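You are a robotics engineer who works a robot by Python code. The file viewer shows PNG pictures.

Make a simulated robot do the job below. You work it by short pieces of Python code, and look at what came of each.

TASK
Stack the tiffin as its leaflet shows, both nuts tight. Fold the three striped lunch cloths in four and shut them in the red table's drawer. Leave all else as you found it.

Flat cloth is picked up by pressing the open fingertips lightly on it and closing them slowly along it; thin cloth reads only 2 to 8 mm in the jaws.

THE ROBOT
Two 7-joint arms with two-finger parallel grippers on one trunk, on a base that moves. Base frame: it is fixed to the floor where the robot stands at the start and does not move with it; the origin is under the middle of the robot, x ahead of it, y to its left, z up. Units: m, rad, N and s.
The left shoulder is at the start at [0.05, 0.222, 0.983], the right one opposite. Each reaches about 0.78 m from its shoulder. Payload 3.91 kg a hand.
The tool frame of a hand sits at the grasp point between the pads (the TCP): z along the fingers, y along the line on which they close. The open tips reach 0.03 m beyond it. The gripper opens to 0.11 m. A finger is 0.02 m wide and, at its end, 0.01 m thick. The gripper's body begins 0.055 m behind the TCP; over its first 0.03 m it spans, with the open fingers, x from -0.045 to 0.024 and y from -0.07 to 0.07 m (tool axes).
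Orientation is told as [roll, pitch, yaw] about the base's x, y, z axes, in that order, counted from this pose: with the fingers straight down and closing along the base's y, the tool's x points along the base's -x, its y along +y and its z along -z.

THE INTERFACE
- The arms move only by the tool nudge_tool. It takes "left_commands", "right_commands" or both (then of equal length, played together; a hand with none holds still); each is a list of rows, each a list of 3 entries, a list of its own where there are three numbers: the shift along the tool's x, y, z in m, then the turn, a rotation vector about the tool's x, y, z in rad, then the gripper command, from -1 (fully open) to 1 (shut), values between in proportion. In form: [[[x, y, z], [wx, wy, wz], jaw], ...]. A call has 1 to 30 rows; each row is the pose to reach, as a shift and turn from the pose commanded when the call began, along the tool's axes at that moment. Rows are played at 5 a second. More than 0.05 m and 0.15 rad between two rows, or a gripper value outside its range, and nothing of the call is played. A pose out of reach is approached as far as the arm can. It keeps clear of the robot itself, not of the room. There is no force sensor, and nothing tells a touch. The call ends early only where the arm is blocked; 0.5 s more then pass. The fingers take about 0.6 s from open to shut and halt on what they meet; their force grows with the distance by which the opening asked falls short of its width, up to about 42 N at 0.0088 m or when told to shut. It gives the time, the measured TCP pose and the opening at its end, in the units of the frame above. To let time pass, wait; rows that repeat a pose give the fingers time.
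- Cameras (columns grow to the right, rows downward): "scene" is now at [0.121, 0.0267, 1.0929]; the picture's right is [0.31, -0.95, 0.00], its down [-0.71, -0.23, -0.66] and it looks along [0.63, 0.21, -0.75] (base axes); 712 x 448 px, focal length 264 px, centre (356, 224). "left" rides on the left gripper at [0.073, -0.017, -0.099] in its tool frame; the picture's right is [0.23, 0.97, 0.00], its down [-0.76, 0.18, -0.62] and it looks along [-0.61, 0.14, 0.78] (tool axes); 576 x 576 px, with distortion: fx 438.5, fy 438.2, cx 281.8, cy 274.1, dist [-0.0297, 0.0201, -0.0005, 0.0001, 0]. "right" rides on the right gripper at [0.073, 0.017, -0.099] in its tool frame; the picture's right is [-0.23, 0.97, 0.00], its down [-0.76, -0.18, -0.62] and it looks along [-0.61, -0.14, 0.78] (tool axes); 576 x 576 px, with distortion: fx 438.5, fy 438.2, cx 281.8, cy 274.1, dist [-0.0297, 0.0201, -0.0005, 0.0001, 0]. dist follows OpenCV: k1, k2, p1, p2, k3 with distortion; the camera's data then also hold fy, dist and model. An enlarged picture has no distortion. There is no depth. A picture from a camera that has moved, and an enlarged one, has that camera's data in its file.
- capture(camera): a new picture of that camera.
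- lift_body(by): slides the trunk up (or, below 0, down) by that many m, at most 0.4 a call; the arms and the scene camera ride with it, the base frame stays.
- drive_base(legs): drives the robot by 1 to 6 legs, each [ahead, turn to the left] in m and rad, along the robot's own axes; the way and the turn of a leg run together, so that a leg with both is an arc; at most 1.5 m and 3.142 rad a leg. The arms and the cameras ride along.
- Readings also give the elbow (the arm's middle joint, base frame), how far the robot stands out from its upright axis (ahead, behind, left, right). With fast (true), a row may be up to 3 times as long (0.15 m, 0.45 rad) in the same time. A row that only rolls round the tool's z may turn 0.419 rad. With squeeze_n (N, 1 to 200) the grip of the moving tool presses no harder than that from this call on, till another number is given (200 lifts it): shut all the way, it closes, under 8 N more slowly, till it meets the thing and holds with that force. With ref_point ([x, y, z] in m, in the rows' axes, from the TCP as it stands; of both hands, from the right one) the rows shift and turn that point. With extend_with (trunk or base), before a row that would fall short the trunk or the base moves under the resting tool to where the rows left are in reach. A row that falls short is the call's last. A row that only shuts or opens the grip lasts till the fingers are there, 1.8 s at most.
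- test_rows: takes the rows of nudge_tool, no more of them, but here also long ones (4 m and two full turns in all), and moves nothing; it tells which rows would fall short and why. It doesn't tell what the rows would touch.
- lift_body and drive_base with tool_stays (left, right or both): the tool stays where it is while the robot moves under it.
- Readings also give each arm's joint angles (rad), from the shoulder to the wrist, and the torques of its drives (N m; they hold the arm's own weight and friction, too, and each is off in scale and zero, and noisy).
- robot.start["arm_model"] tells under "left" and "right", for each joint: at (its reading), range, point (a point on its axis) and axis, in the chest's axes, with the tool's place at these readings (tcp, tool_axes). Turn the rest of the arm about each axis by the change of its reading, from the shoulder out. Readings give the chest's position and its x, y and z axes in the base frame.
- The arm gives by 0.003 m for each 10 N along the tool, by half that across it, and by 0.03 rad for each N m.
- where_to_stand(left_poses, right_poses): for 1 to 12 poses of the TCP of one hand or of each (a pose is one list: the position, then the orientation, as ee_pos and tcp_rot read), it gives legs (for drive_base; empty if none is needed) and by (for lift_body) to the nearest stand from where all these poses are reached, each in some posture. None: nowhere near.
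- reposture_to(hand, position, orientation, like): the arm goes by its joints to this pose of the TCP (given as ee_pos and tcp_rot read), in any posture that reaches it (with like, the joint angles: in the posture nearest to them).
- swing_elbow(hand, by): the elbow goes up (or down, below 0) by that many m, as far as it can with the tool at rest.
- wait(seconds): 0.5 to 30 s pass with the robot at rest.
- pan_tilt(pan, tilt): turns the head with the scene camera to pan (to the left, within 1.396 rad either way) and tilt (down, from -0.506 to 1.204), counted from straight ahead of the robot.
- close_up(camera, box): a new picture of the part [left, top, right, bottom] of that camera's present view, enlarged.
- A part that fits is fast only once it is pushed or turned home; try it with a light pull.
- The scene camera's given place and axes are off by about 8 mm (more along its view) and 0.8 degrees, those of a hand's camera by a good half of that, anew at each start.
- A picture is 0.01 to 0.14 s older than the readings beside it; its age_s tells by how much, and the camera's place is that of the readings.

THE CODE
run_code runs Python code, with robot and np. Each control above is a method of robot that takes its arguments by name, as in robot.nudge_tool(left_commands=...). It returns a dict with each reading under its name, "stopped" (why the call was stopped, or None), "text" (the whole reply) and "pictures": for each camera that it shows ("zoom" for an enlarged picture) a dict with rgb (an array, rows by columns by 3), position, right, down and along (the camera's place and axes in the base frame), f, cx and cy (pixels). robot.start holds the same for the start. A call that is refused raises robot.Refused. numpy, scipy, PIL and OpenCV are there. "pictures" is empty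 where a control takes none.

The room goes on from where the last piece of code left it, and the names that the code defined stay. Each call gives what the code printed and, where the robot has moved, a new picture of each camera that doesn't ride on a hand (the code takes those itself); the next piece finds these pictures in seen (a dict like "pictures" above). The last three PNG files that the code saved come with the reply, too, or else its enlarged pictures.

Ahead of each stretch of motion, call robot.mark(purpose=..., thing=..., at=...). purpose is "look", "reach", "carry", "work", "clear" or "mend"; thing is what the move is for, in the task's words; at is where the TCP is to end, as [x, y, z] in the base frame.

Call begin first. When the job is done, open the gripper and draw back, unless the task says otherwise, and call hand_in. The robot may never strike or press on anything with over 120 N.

Request:
begin()

```text
The code runs in /workdir/runs/start0.
clock: 0.0
left_ee_pos: [0.4047, 0.3862, 0.8545]
left_tcp_rot: [0.001, -0.001, 0.001]
left_grip_width: 0.1102
left_joint angles: [-0.572, 2.009, 0.52, 1.801, 1.908, -1.398, 0.433]
left_joint torques: [7.78, 8.81, 5.69, -1.64, 0.05, 0.11, 0.03]
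left_elbow: [0.1365, 0.4889, 1.0867]
right_ee_pos: [0.3973, -0.0719, 0.944]
right_tcp_rot: [0.0, 0.0, -0.001]
right_grip_width: 0.1098
right_joint angles: [2.138, 0.463, -1.766, 1.745, -1.063, 1.559, -1.913]
right_joint torques: [14.6, 0.63, 6.14, -3.62, 0.09, 0.08, 0.03]
right_elbow: [0.2851, -0.3385, 1.1259]
trunk travel left (down, up): [-0.225, 0.257]
robot x, y, heading: [-0.0023, 0.0003, -0.003]
stands out: [0.45, 0.293, 0.558, 0.399]
chest position: [0.0016, 0.0006, 0.983]
chest axes: [[1.0, 0.0, 0.0], [0.0, 1.0, 0.0], [0.0, 0.0, 1.0]]
head pan, tilt: [0.318, 0.846]
at 0 s; pictures: scene
```

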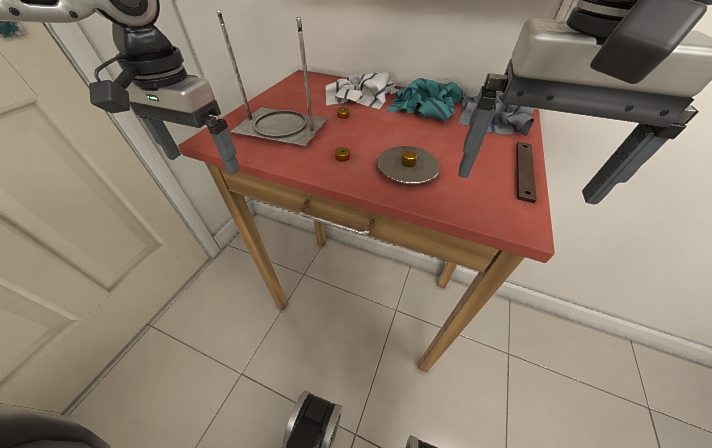

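```python
print(robot.start.keys())
print(robot.start['text'])
print(robot.start['arm_model'])
p=robot.start['pictures']['scene']
print({k:v for k,v in p.items() if k!='rgb'})
r=robot.close_up(camera='scene',box=[180,0,420,180])
r=robot.close_up(camera='scene',box=[330,50,570,230])
```

```text
dict_keys(['stopped', 'text', 'clock', 'left_ee_pos', 'left_tcp_rot', 'left_grip_width', 'left_joint angles', 'left_joint torques', 'left_elbow', 'right_ee_pos', 'right_tcp_rot', 'right_grip_width', 'right_joint angles', 'right_joint torques', 'right_elbow', 'trunk travel left (down, up)', 'robot x, y, heading', 'stands out', 'chest position', 'chest axes', 'head pan, tilt', 'pictures', 'arm_model'])
clock: 0.0
left_ee_pos: [0.4047, 0.3862, 0.8545]
left_tcp_rot: [0.001, -0.001, 0.001]
left_grip_width: 0.1102
left_joint angles: [-0.572, 2.009, 0.52, 1.801, 1.908, -1.398, 0.433]
left_joint torques: [7.78, 8.81, 5.69, -1.64, 0.05, 0.11, 0.03]
left_elbow: [0.1365, 0.4889, 1.0867]
right_ee_pos: [0.3973, -0.0719, 0.944]
right_tcp_rot: [0.0, 0.0, -0.001]
right_grip_width: 0.1098
right_joint angles: [2.138, 0.463, -1.766, 1.745, -1.063, 1.559, -1.913]
right_joint torques: [14.6, 0.63, 6.14, -3.62, 0.09, 0.08, 0.03]
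right_elbow: [0.2851, -0.3385, 1.1259]
trunk travel left (down, up): [-0.225, 0.257]
robot x, y, heading: [-0.0023, 0.0003, -0.003]
stands out: [0.45, 0.293, 0.558, 0.399]
chest position: [0.0016, 0.0006, 0.983]
chest axes: [[1.0, 0.0, 0.0], [0.0, 1.0, 0.0], [0.0, 0.0, 1.0]]
head pan, tilt: [0.318, 0.846]
{'left': {'at': [-0.57282, 2.0087, 0.51993, 1.80135, 1.90747, -1.39871, 0.43249], 'range': [[-1.15192, 2.96706], [-0.40143, 2.56563], [-2.56563, 2.56563], [0.03491, 2.51327], [-2.86234, 2.86234], [-2.00713, 2.00713], [-3.00197, 3.00197]], 'point': [[0.05, 0.1578, 0.0], [0.05, 0.2222, 0.0], [0.0705, 0.3031, 0.0318], [0.1379, 0.4876, 0.1042], [0.2292, 0.4662, 0.0949], [0.4045, 0.3855, 0.0614], [0.4045, 0.3855, 0.0064]], 'axis': [[0.0, -1.0, 0.0], [0.8404, 0.0, -0.542], [-0.2298, -0.9057, -0.3563], [-0.0084, 0.368, -0.9298], [-0.8949, 0.4121, 0.1712], [-0.4184, -0.9083, -0.0004], [-0.0003, -0.0003, 1.0]], 'slides': [False, False, False, False, False, False, False], 'tcp': [0.4046, 0.3856, -0.1286], 'tool_axes': [[-1.0, -0.0009, -0.0003], [-0.0009, 1.0, 0.0003], [0.0003, 0.0003, -1.0]]}, 'right': {'at': [2.13785, 0.46321, -1.7654, 1.74585, -1.0636, 1.55823, -1.91218], 'range': [[-1.15192, 2.96706], [-0.40143, 2.56563], [-2.56563, 2.56563], [0.03491, 2.51327], [-2.86234, 2.86234], [-2.00713, 2.00713], [-3.00197, 3.00197]], 'point': [[0.05, -0.1578, 0.0], [0.05, -0.2222, 0.0], [0.1174, -0.2621, 0.0429], [0.284, -0.3377, 0.1445], [0.3314, -0.2566, 0.153], [0.397, -0.0721, 0.1506], [0.397, -0.0721, 0.0956]], 'axis': [[0.0, -1.0, 0.0], [0.5371, 0.0, -0.8435], [0.7546, -0.4468, 0.4805], [-0.4541, 0.173, 0.874], [0.335, 0.9421, -0.0125], [-0.9422, 0.335, -0.0001], [0.0002, 0.0001, -1.0]], 'slides': [False, False, False, False, False, False, False], 'tcp': [0.3971, -0.072, -0.0394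], 'tool_axes': [[-1.0, 0.0002, -0.0002], [0.0002, 1.0, 0.0001], [0.0002, 0.0001, -1.0]]}}
{'position': array([0.121 , 0.0267, 1.0929]), 'right': array([ 0.3131, -0.9497,  0.    ]), 'down': array([-0.711 , -0.2344, -0.6629]), 'along': array([ 0.6296,  0.2075, -0.7487]), 'f': 263.6, 'cx': 356.0, 'cy': 224.0, 'age_s': 0.094}
at 0 s; pictures: 002_zoom.png, 003_zoom.png
```

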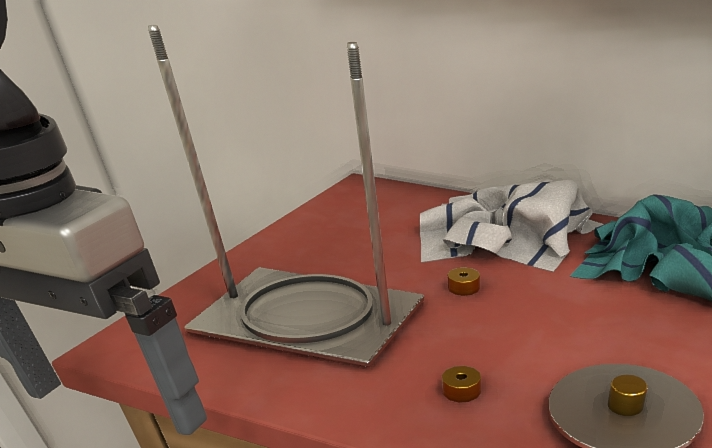

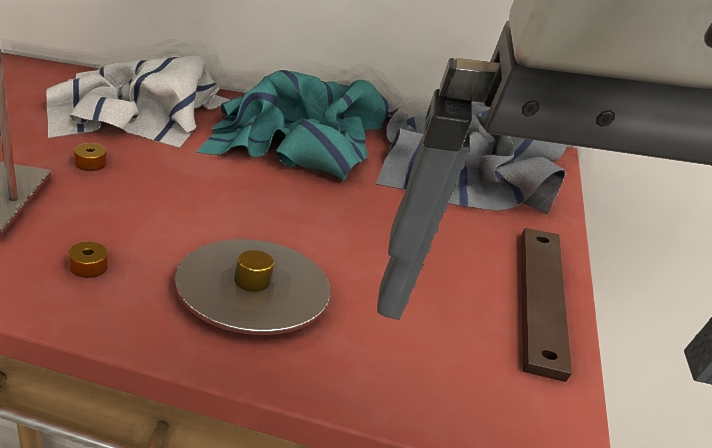

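```python
from PIL import Image
def save(p,name):
    Image.fromarray(p['rgb']).save(name)
robot.mark(purpose='look',thing='tiffin leaflet and tins',at=[0.3973,-0.0719,0.944])
r=robot.pan_tilt(pan=-1.0,tilt=0.45)
print(r['text'])
P_r=r['pictures']['scene'] if 'scene' in r['pictures'] else robot.capture(camera='scene')['pictures']['scene']
save(P_r,'a.png')
r=robot.pan_tilt(pan=1.3,tilt=0.45)
P_l=robot.capture(camera='scene')['pictures']['scene']
save(P_l,'b.png')
```

```text
clock: 1.9
left_ee_pos: [0.4047, 0.3862, 0.8545]
left_tcp_rot: [0.001, -0.001, 0.001]
left_grip_width: 0.1102
left_joint angles: [-0.572, 2.009, 0.52, 1.801, 1.908, -1.398, 0.433]
left_joint torques: [7.46, 9.05, 5.76, -1.9, 0.04, 0.12, 0.04]
left_elbow: [0.1365, 0.4889, 1.0867]
right_ee_pos: [0.3973, -0.0719, 0.944]
right_tcp_rot: [0.0, 0.0, -0.001]
right_grip_width: 0.1098
right_joint angles: [2.138, 0.463, -1.765, 1.745, -1.063, 1.559, -1.913]
right_joint torques: [14.5, 0.04, 5.8, -3.38, 0.08, 0.06, -0.05]
right_elbow: [0.2851, -0.3385, 1.1259]
trunk travel left (down, up): [-0.225, 0.257]
robot x, y, heading: [-0.0023, 0.0003, -0.003]
stands out: [0.45, 0.293, 0.558, 0.399]
chest position: [0.0016, 0.0006, 0.983]
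chest axes: [[1.0, 0.0, 0.0], [0.0, 1.0, 0.0], [0.0, 0.0, 1.0]]
head pan, tilt: [-0.998, 0.45]
at 4 s; pictures: scene, a.png, b.png
```

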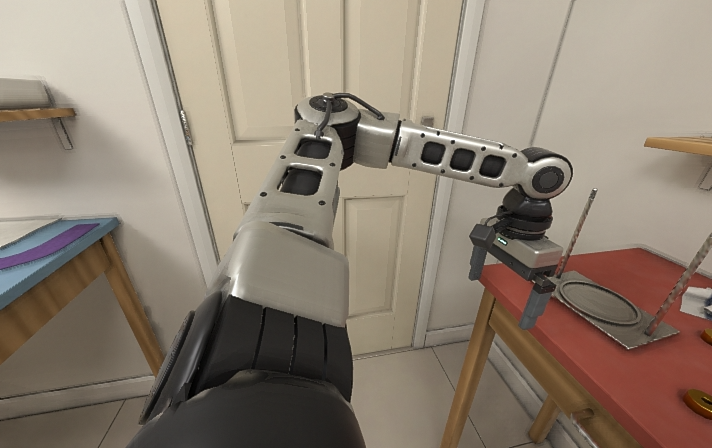

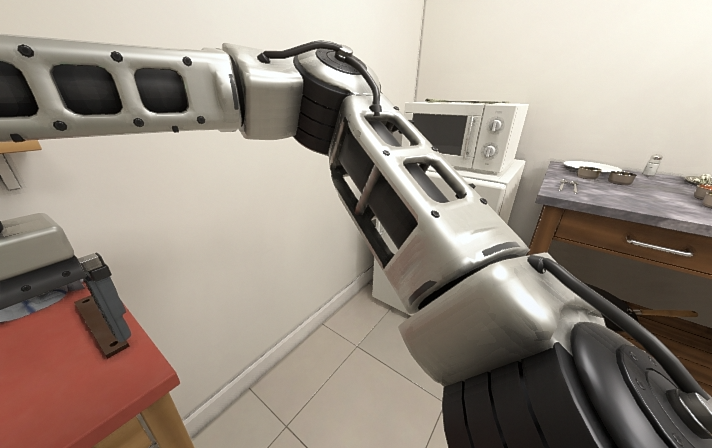

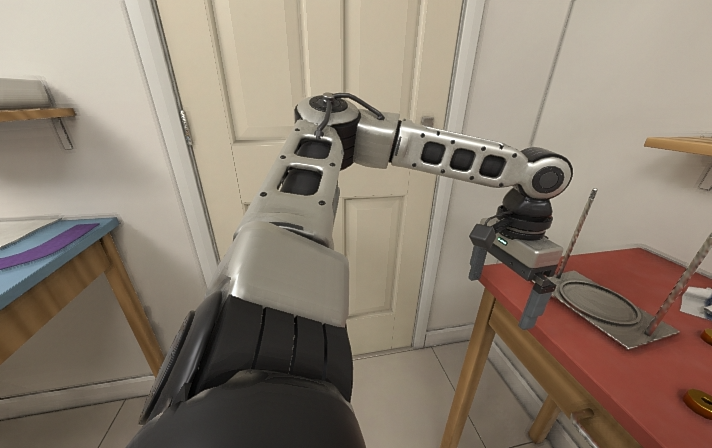

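```python
r=robot.close_up(camera='scene',box=[0,130,200,320])
r=robot.pan_tilt(pan=-1.396,tilt=0.3)
P_r2=robot.capture(camera='scene')['pictures']['scene']
print({k:v for k,v in P_r2.items() if k!='rgb'})
```

```text
{'position': array([ 0.058 , -0.1018,  1.1456]), 'right': array([-0.9847, -0.1744,  0.    ]), 'down': array([-0.0518,  0.2923, -0.9549]), 'along': array([ 0.1665, -0.9403, -0.2969]), 'f': 263.6, 'cx': 356.0, 'cy': 224.0, 'age_s': 0.093}
at 7 s; pictures: scene, 009_zoom.png
```

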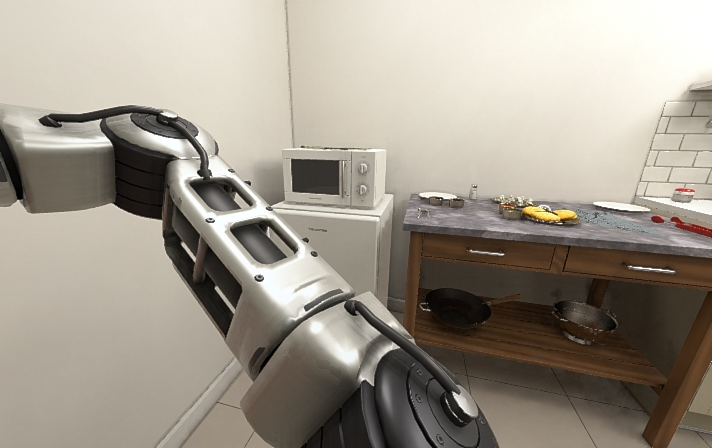

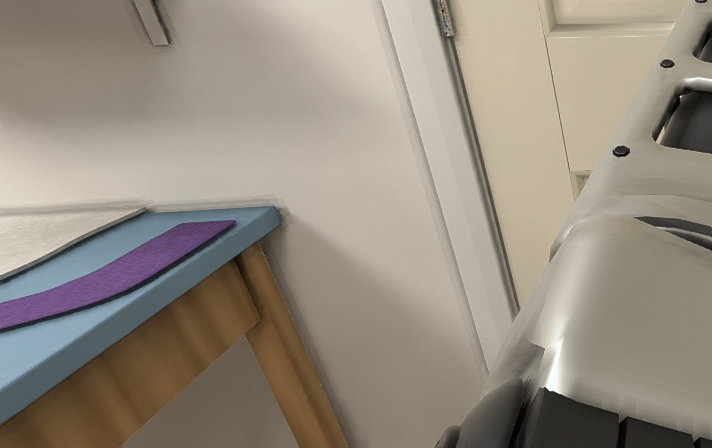

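```python
r=robot.close_up(camera='scene',box=[400,150,560,250])
r=robot.close_up(camera='scene',box=[552,150,712,250])
r=robot.pan_tilt(pan=0.2,tilt=0.1)
P_u=robot.capture(camera='scene')['pictures']['scene']
```

```text
at 9 s; pictures: scene, 013_zoom.png, 014_zoom.png
```

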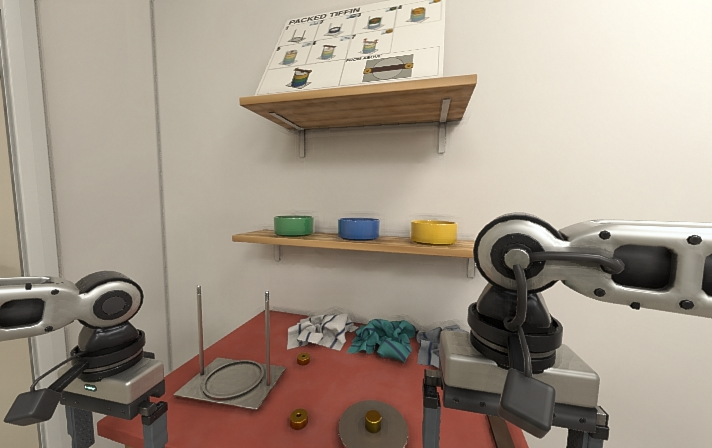

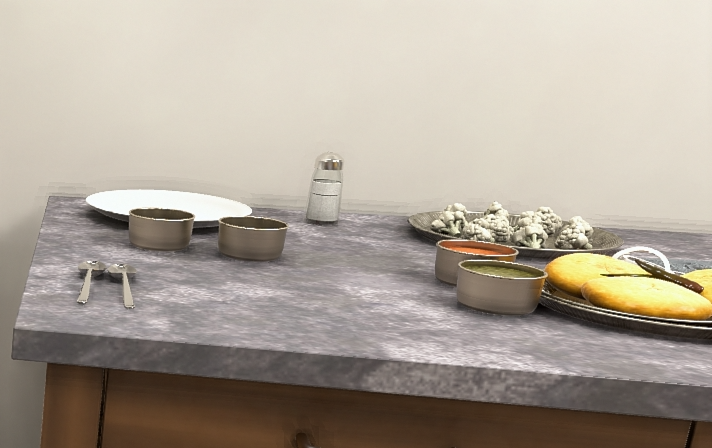

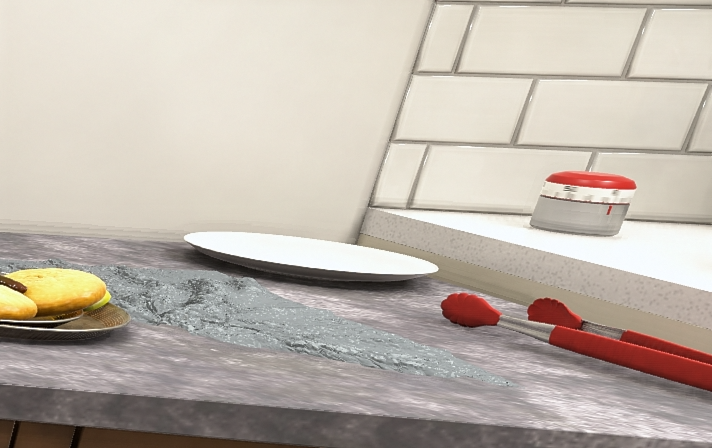

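```python
r=robot.close_up(camera='scene',box=[255,0,455,110])
Z1=r['pictures']['zoom']
r=robot.close_up(camera='scene',box=[230,170,480,300])
Z2=r['pictures']['zoom']
print({k:v for k,v in Z2.items() if k!='rgb'},Z2['rgb'].shape)
print({k:v for k,v in P_u.items() if k!='rgb'})
```

```text
{'position': array([0.1404, 0.0205, 1.1664]), 'right': array([ 0.2002, -0.9798,  0.    ]), 'down': array([-0.0972, -0.0199, -0.9951]), 'along': array([ 0.9749,  0.1992, -0.0992]), 'f': 750.7, 'cx': 358.8, 'cy': 192.7, 'age_s': 0.092} (448, 712, 3)
{'position': array([0.1404, 0.0205, 1.1664]), 'right': array([ 0.2002, -0.9798,  0.    ]), 'down': array([-0.0972, -0.0199, -0.9951]), 'along': array([ 0.9749,  0.1992, -0.0992]), 'f': 263.6, 'cx': 356.0, 'cy': 224.0, 'age_s': 0.092}
at 9 s; pictures: 018_zoom.png, 019_zoom.png
```

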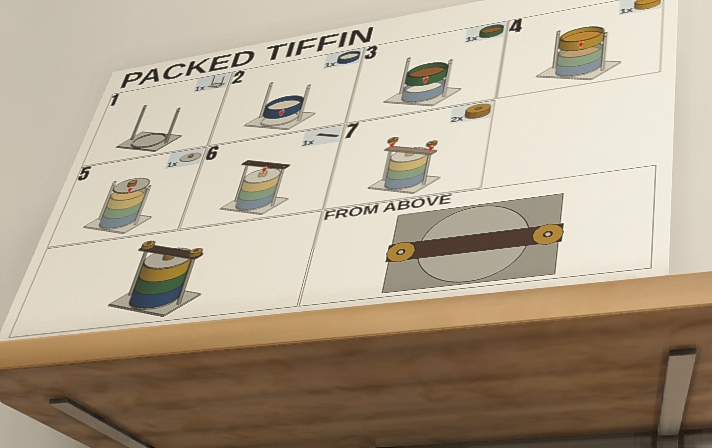

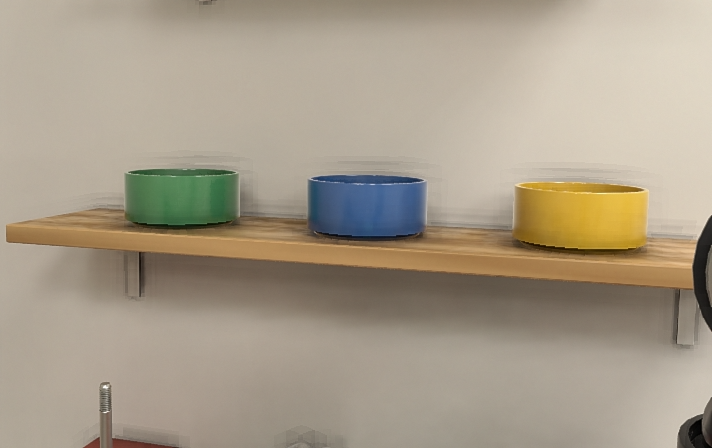

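```python
r=robot.close_up(camera='scene',box=[270,15,365,75])
r=robot.close_up(camera='scene',box=[350,0,445,60])
r=robot.close_up(camera='scene',box=[270,45,440,100])
```

```text
at 9 s; pictures: 020_zoom.png, 021_zoom.png, 022_zoom.png
```

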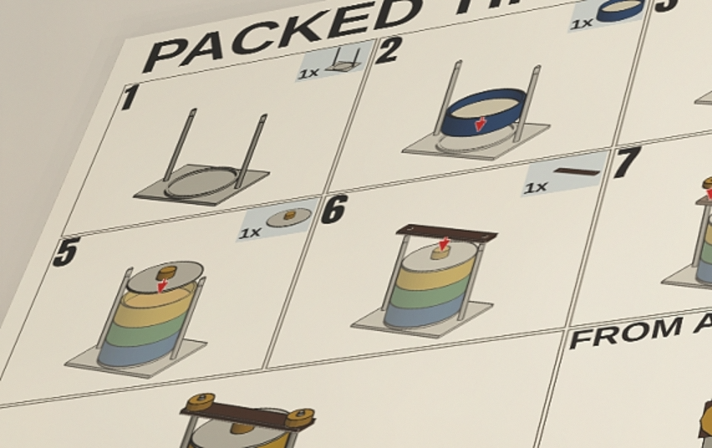

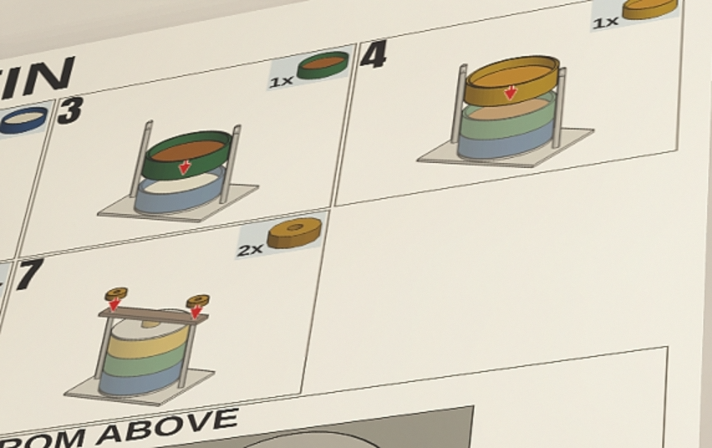

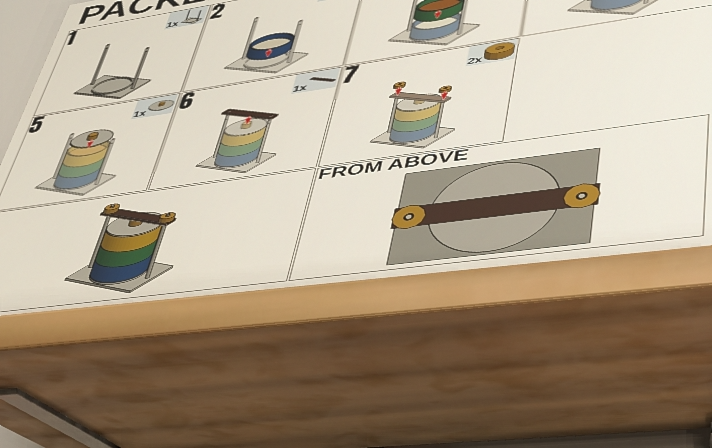

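```python
import cv2
from scipy.spatial.transform import Rotation as Rot
np.set_printoptions(precision=4,suppress=True,linewidth=160)
P0=robot.start['pictures']['scene']
L0=robot.capture(camera='left')['pictures']['left']
R0=robot.capture(camera='right')['pictures']['right']
for p in (L0,R0): print({k:v for k,v in p.items() if k!='rgb'})
save(L0,'a.png');save(R0,'b.png')
```

```text
{'position': array([0.3313, 0.3674, 0.9518]), 'right': array([-0.2283,  0.9736,  0.0028]), 'down': array([0.761 , 0.1767, 0.6243]), 'along': array([ 0.6073,  0.1446, -0.7813]), 'f': 438.5, 'cx': 281.8, 'cy': 274.1, 'fy': 438.2, 'dist': array([-0.0297,  0.0201, -0.0005,  0.0001,  0.    ]), 'model': 'radial', 'age_s': 0.094}
{'position': array([ 0.3229, -0.0544,  1.0427]), 'right': array([ 0.2278,  0.9737, -0.0006]), 'down': array([ 0.7618, -0.1778,  0.6229]), 'along': array([ 0.6064, -0.1424, -0.7823]), 'f': 438.5, 'cx': 281.8, 'cy': 274.1, 'fy': 438.2, 'dist': array([-0.0297,  0.0201, -0.0005,  0.0001,  0.    ]), 'model': 'radial', 'age_s': 0.073}
at 9 s; pictures: a.png, b.png
```

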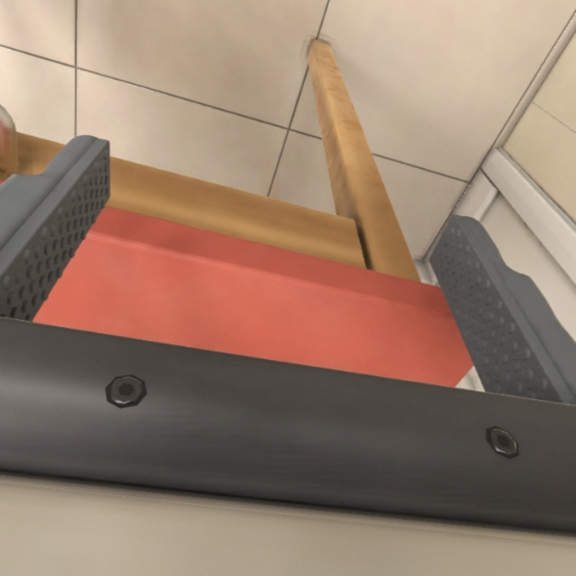

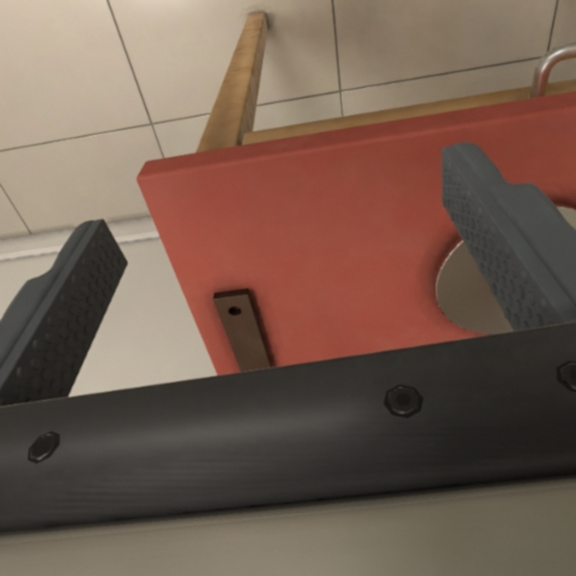

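```python
def ray(p,u,v):
    fx=p['f']; fy=p.get('fy',fx)
    if 'dist' in p and p['dist'] is not None:
        K=np.array([[fx,0,p['cx']],[0,fy,p['cy']],[0,0,1.]])
        x,y=cv2.undistortPoints(np.array([[[u,v]]],float),K,np.array(p['dist'],float))[0,0]
    else:
        x=(u-p['cx'])/fx; y=(v-p['cy'])/fy
    d=np.array(p['along'])+x*np.array(p['right'])+y*np.array(p['down'])
    return np.array(p['position'],float),d/np.linalg.norm(d)
def onz(p,u,v,z):
    o,d=ray(p,u,v); return o+d*(z-o[2])/d[2]
def onx(p,u,v,x):
    o,d=ray(p,u,v); return o+d*(x-o[0])/d[0]
def proj(p,X):
    X=np.atleast_2d(np.array(X,float))-np.array(p['position'])
    z=X@np.array(p['along']); x=X@np.array(p['right'])/z; y=X@np.array(p['down'])/z
    if 'dist' in p and p['dist'] is not None:
        k1,k2,p1,p2,k3=p['dist']; r2=x*x+y*y; s=1+k1*r2+k2*r2*r2+k3*r2**3
        x,y=x*s+2*p1*x*y+p2*(r2+2*x*x), y*s+p1*(r2+2*y*y)+2*p2*x*y
    return np.squeeze(np.stack([p['f']*x+p['cx'],p.get('fy',p['f'])*y+p['cy']],1))
def tri(obs):
    A=np.zeros((3,3));b=np.zeros(3);rs=[]
    for p,u,v in obs:
        o,d=ray(p,u,v);M=np.eye(3)-np.outer(d,d);A+=M;b+=M@o;rs.append((o,M))
    X=np.linalg.solve(A,b)
    return X,[round(float(np.linalg.norm(M@(X-o))),4) for o,M in rs]
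print('front right corner',tri([(P0,554,252),(R0,137,178),(P_r,178,377)]))
print('bar near hole',tri([(P0,527,194),(R0,234.5,311),(P_r,113,345)]))
print('front left corner',tri([(P0,179,144),(P_l,481,273),(P_u,97,423)]))
print('leg foot right',tri([(P0,424,372),(R0,258,14)]))
print('leg foot left',tri([(P0,282,308),(L0,319,40)]))
print('rod L top',tri([(P0,219,11),(P_l,595,189),(P_u,198.5,286)]))
print('rod R top',tri([(P0,298.5,16),(P_u,267,291)]))
print('nut near',tri([(P0,342,151),(P_l,699,397),(P_u,298.5,415)]))
print('back left',tri([(P0,299,68),(P_l,638,246),(P_u,266,310)]))
```

```text
front right corner (array([ 0.4079, -0.1566,  0.8056]), [0.0091, 0.01, 0.0105])
bar near hole (array([ 0.5011, -0.125 ,  0.8279]), [0.0128, 0.01, 0.0086])
front left corner (array([0.3748, 0.3994, 0.8706]), [0.0037, 0.0129, 0.0122])
leg foot right (array([ 0.4591, -0.1498, -0.1156]), [0.0064, 0.0064])
leg foot left (array([ 0.4824,  0.4818, -0.0029]), [0.0019, 0.0019])
rod L top (array([0.5198, 0.3718, 1.0098]), [0.0033, 0.0065, 0.0062])
rod R top (array([0.527 , 0.247 , 1.0119]), [0.0031, 0.0031])
nut near (array([0.4716, 0.1697, 0.8453]), [0.0035, 0.0071, 0.0065])
back left (array([0.8081, 0.4185, 0.8388]), [0.0065, 0.0085, 0.006])
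at 9 s; pictures: none, as the robot has not moved
```

```python
import time, pickle
def hires(cam='scene',box=None,k=3):
    # mosaic of enlarged pictures, as one pinhole picture
    W,H=(712,448) if cam=='scene' else (576,576)
    if box is None: box=[0,0,W,H]
    tw,th=W/k,H/k
    nx=int(np.ceil((box[2]-box[0])/tw-1e-6)); ny=int(np.ceil((box[3]-box[1])/th-1e-6))
    out=None
    for j in range(ny):
        for i in range(nx):
            l=min(box[0]+i*tw,W-tw); t=min(box[1]+j*th,H-th)
            z=robot.close_up(camera=cam,box=[l,t,l+tw,t+th])['pictures']['zoom']
            if out is None:
                out={kk:v for kk,v in z.items() if kk!='rgb'}
                out['rgb']=np.zeros((int(round((box[3]-box[1])*k)),int(round((box[2]-box[0])*k)),3),np.uint8)
                out['cx']=z['cx']+(l-box[0])*k; out['cy']=z['cy']+(t-box[1])*k
            s=out['f']/z['f']
            M=np.array([[s,0,out['cx']-s*z['cx']],[0,s,out['cy']-s*z['cy']]])
            sz=(out['rgb'].shape[1],out['rgb'].shape[0])
            w=cv2.warpAffine(z['rgb'],M,sz,flags=cv2.INTER_LINEAR,borderMode=cv2.BORDER_REPLICATE)
            m=cv2.warpAffine(np.ones(z['rgb'].shape[:2],np.uint8),M,sz,flags=cv2.INTER_NEAREST)>0
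            out['rgb'][m]=w[m]
    out['cam']=cam
    return out
t=time.time()
H_u=hires('scene',k=4)
print(time.time()-t,{k:v for k,v in H_u.items() if k!='rgb'},H_u['rgb'].shape)
from PIL import ImageDraw
def view(p,box,name='a.png',s=None,pts=None,grid=True,lines=None):
    box=[int(round(b)) for b in box]
    im=Image.fromarray(p['rgb']).crop(box)
    if s is None: s=min(1100/im.width,900/im.height)
    im=im.resize((int(im.width*s),int(im.height*s)),Image.BICUBIC)
    d=ImageDraw.Draw(im)
    if grid:
        step=[g for g in (5,10,20,25,50,100,200,500) if g*s>=70][0]
        for x in range((box[0]//step+1)*step,box[2],step):
            d.line([((x-box[0])*s,0),((x-box[0])*s,8)],fill=(255,255,0)); d.text(((x-box[0])*s+2,8),str(x),fill=(255,255,0))
        for y in range((box[1]//step+1)*step,box[3],step):
            d.line([(0,(y-box[1])*s),(8,(y-box[1])*s)],fill=(255,255,0)); d.text((10,(y-box[1])*s-4),str(y),fill=(255,255,0))
    if lines is not None:
        for ln in lines:
            d.line([((u-box[0])*s,(v-box[1])*s) for u,v in ln],fill=(0,255,0))
    if pts is not None:
        for u,v in np.atleast_2d(pts):
            x=(u-box[0])*s;y=(v-box[1])*s
            d.line([(x-4,y),(x+4,y)],fill=(0,255,255));d.line([(x,y-4),(x,y+4)],fill=(0,255,255))
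    im.save(name); return s
view(H_u,[600,1050,1400,1792],'a.png',s=1.25)
view(H_u,[900,800,1950,1100],'b.png',s=1)
```

```text
12.145850896835327 {'position': array([0.1404, 0.0205, 1.1664]), 'right': array([ 0.2002, -0.9798,  0.    ]), 'down': array([-0.0972, -0.0199, -0.9951]), 'along': array([ 0.9749,  0.1992, -0.0992]), 'f': 1054.3, 'cx': 1424.0, 'cy': 896.0, 'age_s': 0.092, 'cam': 'scene'} (1792, 2848, 3)
at 9 s; pictures: a.png, b.png
```

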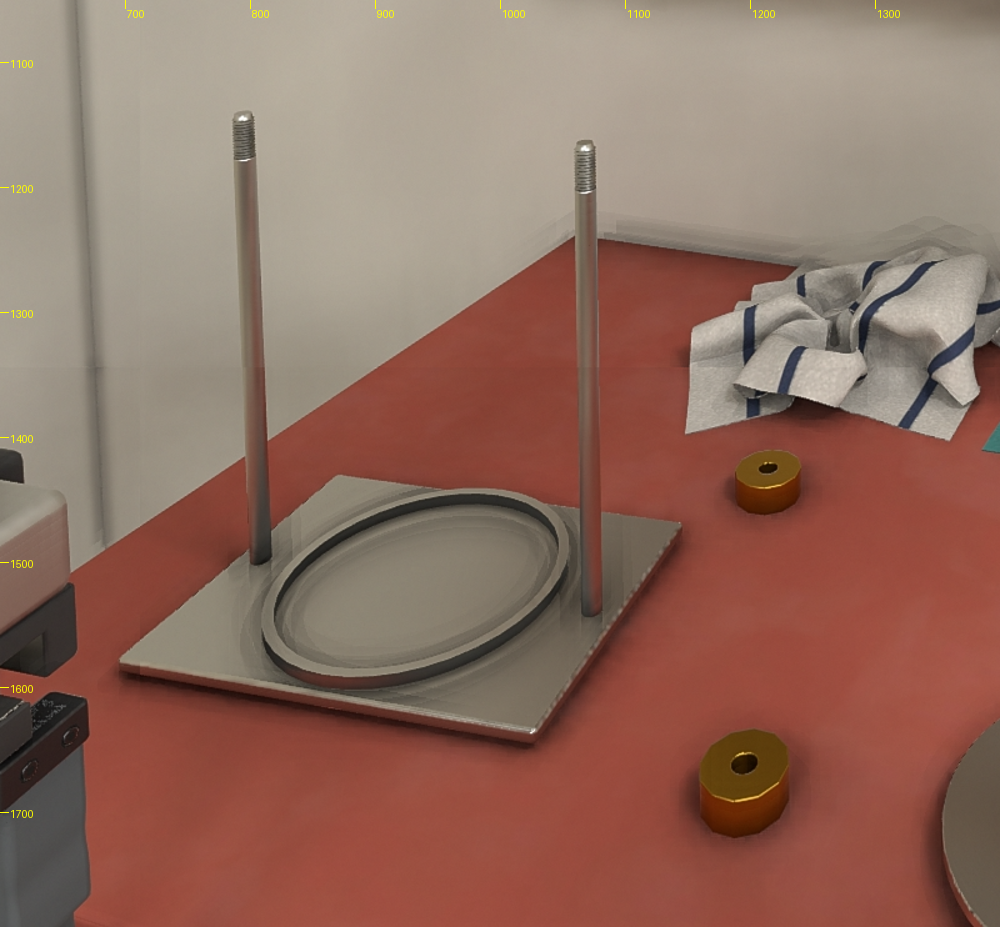

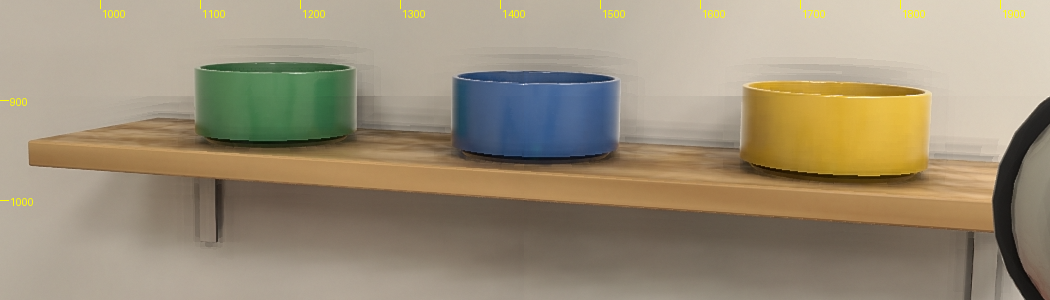

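```python
robot.mark(purpose='look',thing='tiffin parts on the red table',at=[0.3973,-0.0719,1.194])
r=robot.pan_tilt(pan=0.25,tilt=0.6)
S_a=r
H_a=hires('scene',k=4)
L_a=hires('left',k=2); R_a=hires('right',k=2)
r=robot.lift_body(by=0.24)
print(r['text']); S_b=r
H_b=hires('scene',k=4)
L_b=hires('left',k=2); R_b=hires('right',k=2)
view(H_b,[700,400,2300,1600],'a.png')
save(L_b,'b.png');save(R_b,'c.png')
```

```text
clock: 14.1
left_ee_pos: [0.4043, 0.3859, 1.0933]
left_tcp_rot: [0.001, -0.001, 0.001]
left_grip_width: 0.1102
left_joint angles: [-0.578, 2.005, 0.524, 1.801, 1.904, -1.398, 0.433]
left_joint torques: [7.99, 8.69, 5.86, -2.13, 0.13, 0.05, 0.0]
left_elbow: [0.1405, 0.4903, 1.33]
right_ee_pos: [0.3973, -0.0721, 1.1832]
right_tcp_rot: [0.0, 0.0, -0.001]
right_grip_width: 0.1098
right_joint angles: [2.133, 0.464, -1.763, 1.749, -1.068, 1.559, -1.909]
right_joint torques: [15.23, 1.14, 6.43, -3.79, 0.14, 0.16, -0.06]
right_elbow: [0.2862, -0.337, 1.365]
trunk travel left (down, up): [-0.465, 0.017]
robot x, y, heading: [-0.0023, 0.0003, -0.003]
stands out: [0.45, 0.293, 0.558, 0.399]
chest position: [-0.0003, 0.0005, 1.2239]
chest axes: [[1.0, 0.0, -0.0002], [0.0, 1.0, 0.0], [0.0002, 0.0, 1.0]]
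head pan, tilt: [0.25, 0.599]
at 14 s; pictures: scene, a.png, b.png, c.png
```

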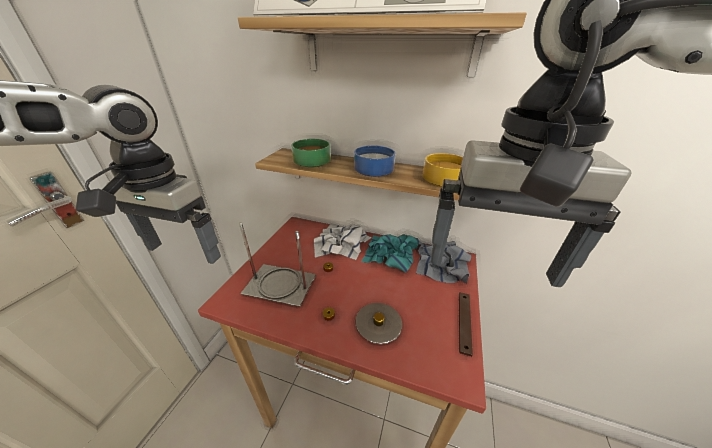

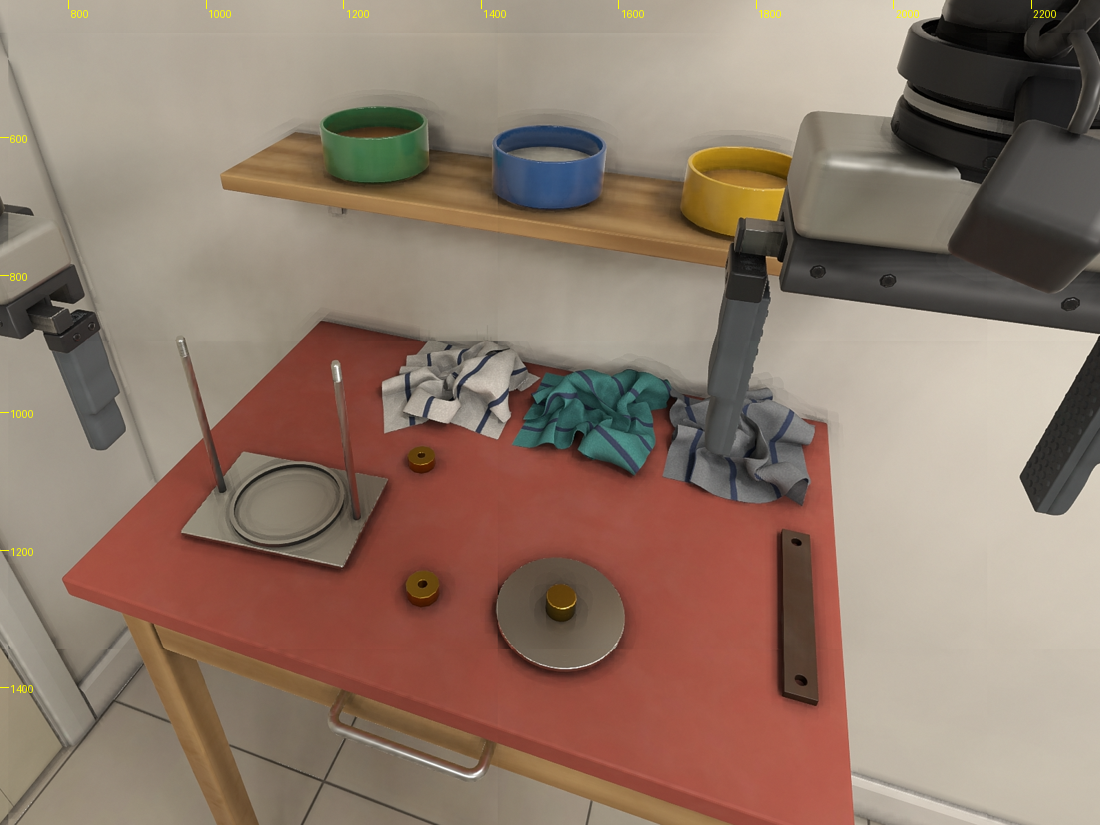

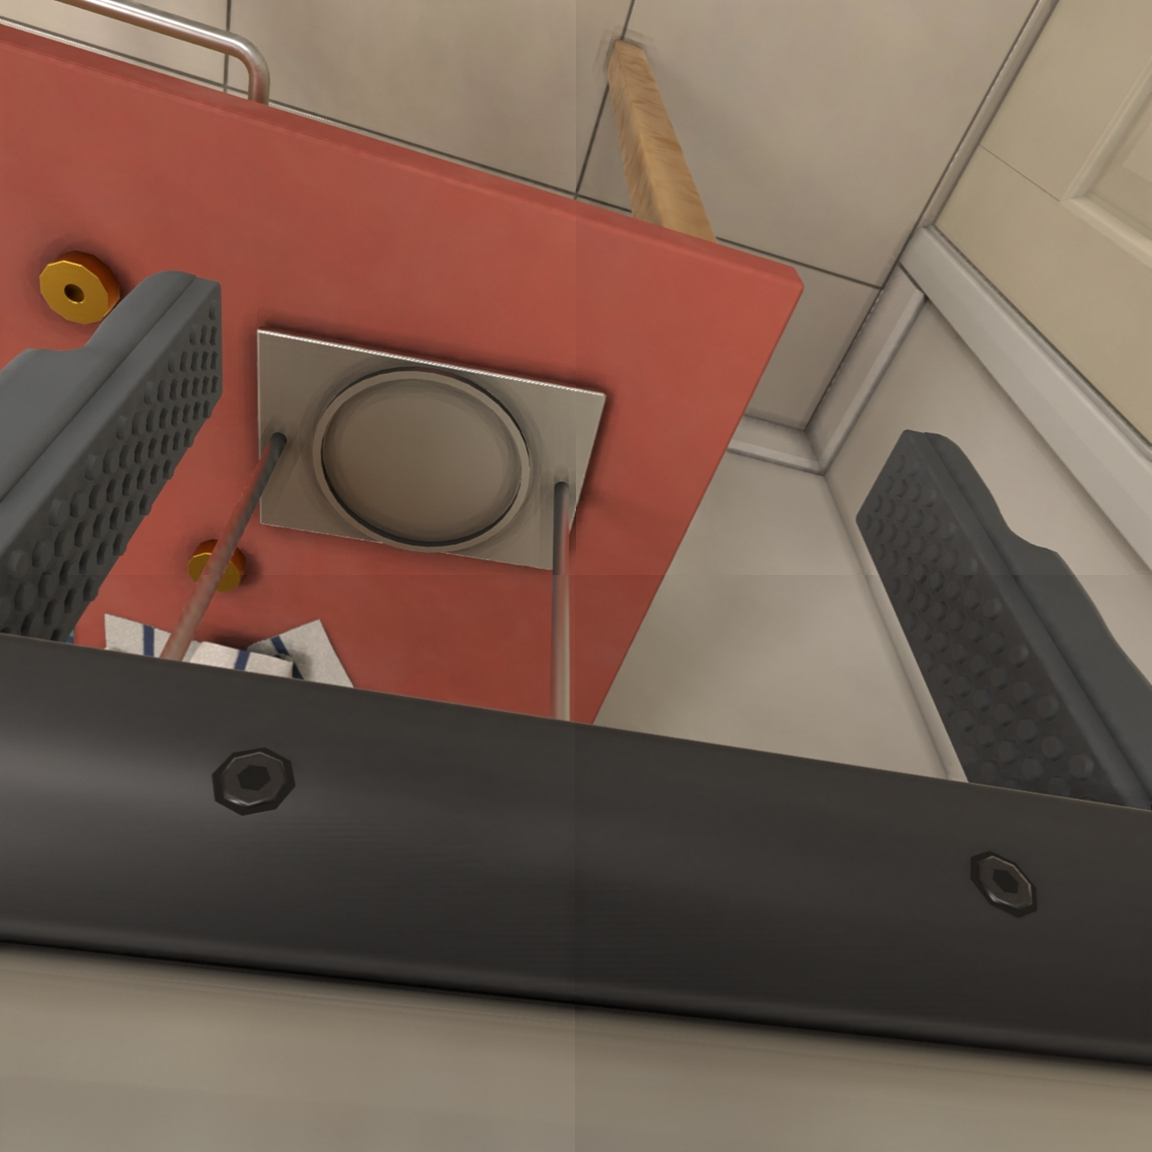

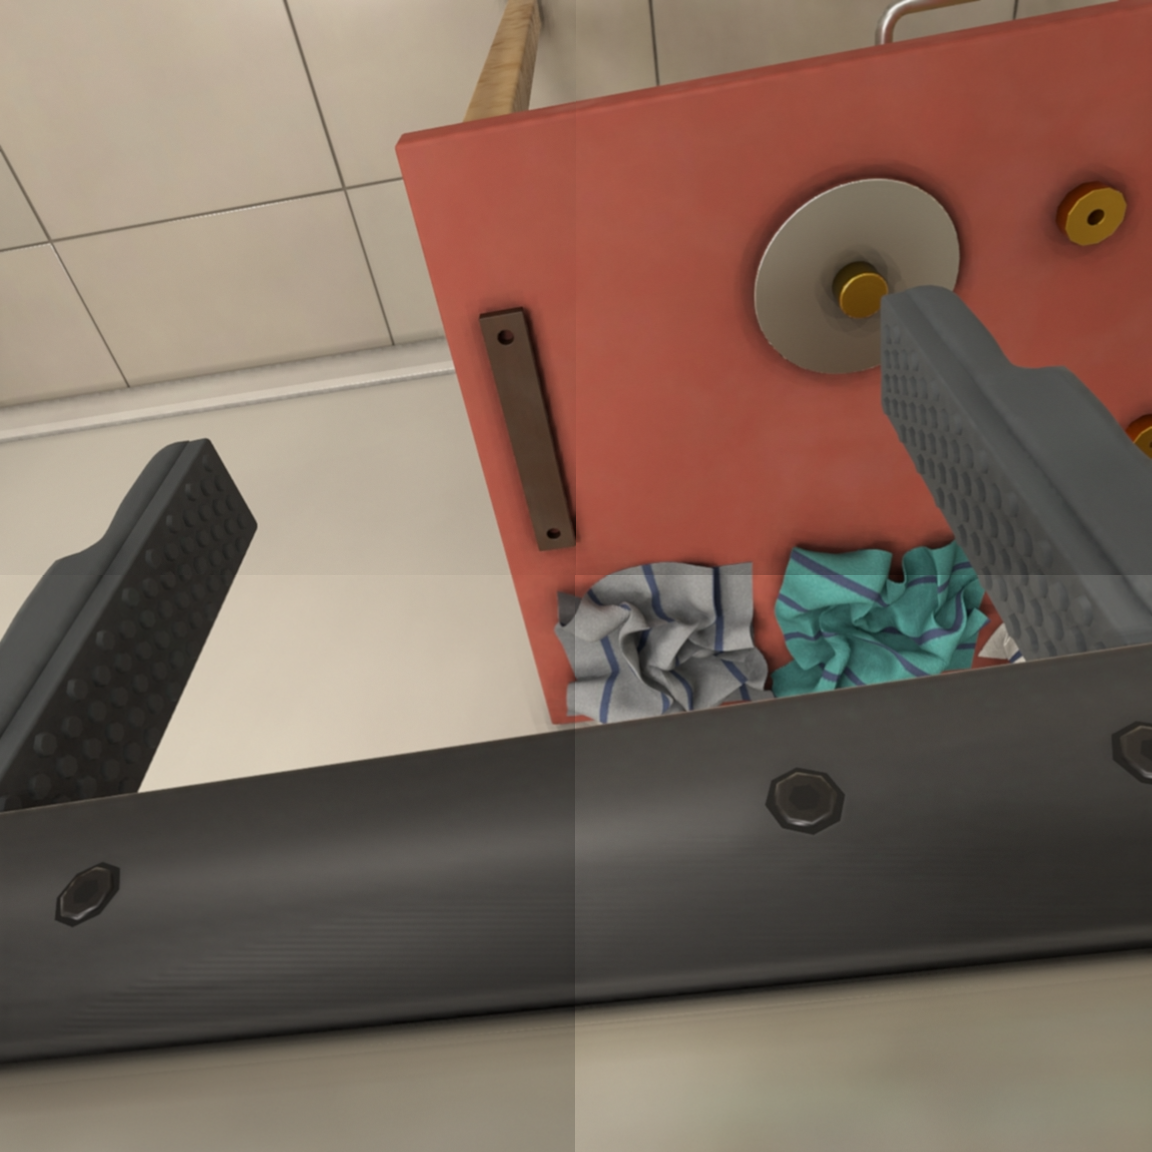

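```python
PIC=dict(Hu=H_u,Ha=H_a,Hb=H_b,La=L_a,Ra=R_a,Lb=L_b,Rb=R_b)
view(H_a,[700,200,1500,1100],'a.png',s=1.2)
view(H_a,[1400,500,2400,1400],'b.png',s=1.1)
view(H_b,[900,850,1400,1300],'c.png',s=2.2)
```

```text
at 14 s; pictures: a.png, b.png, c.png
```

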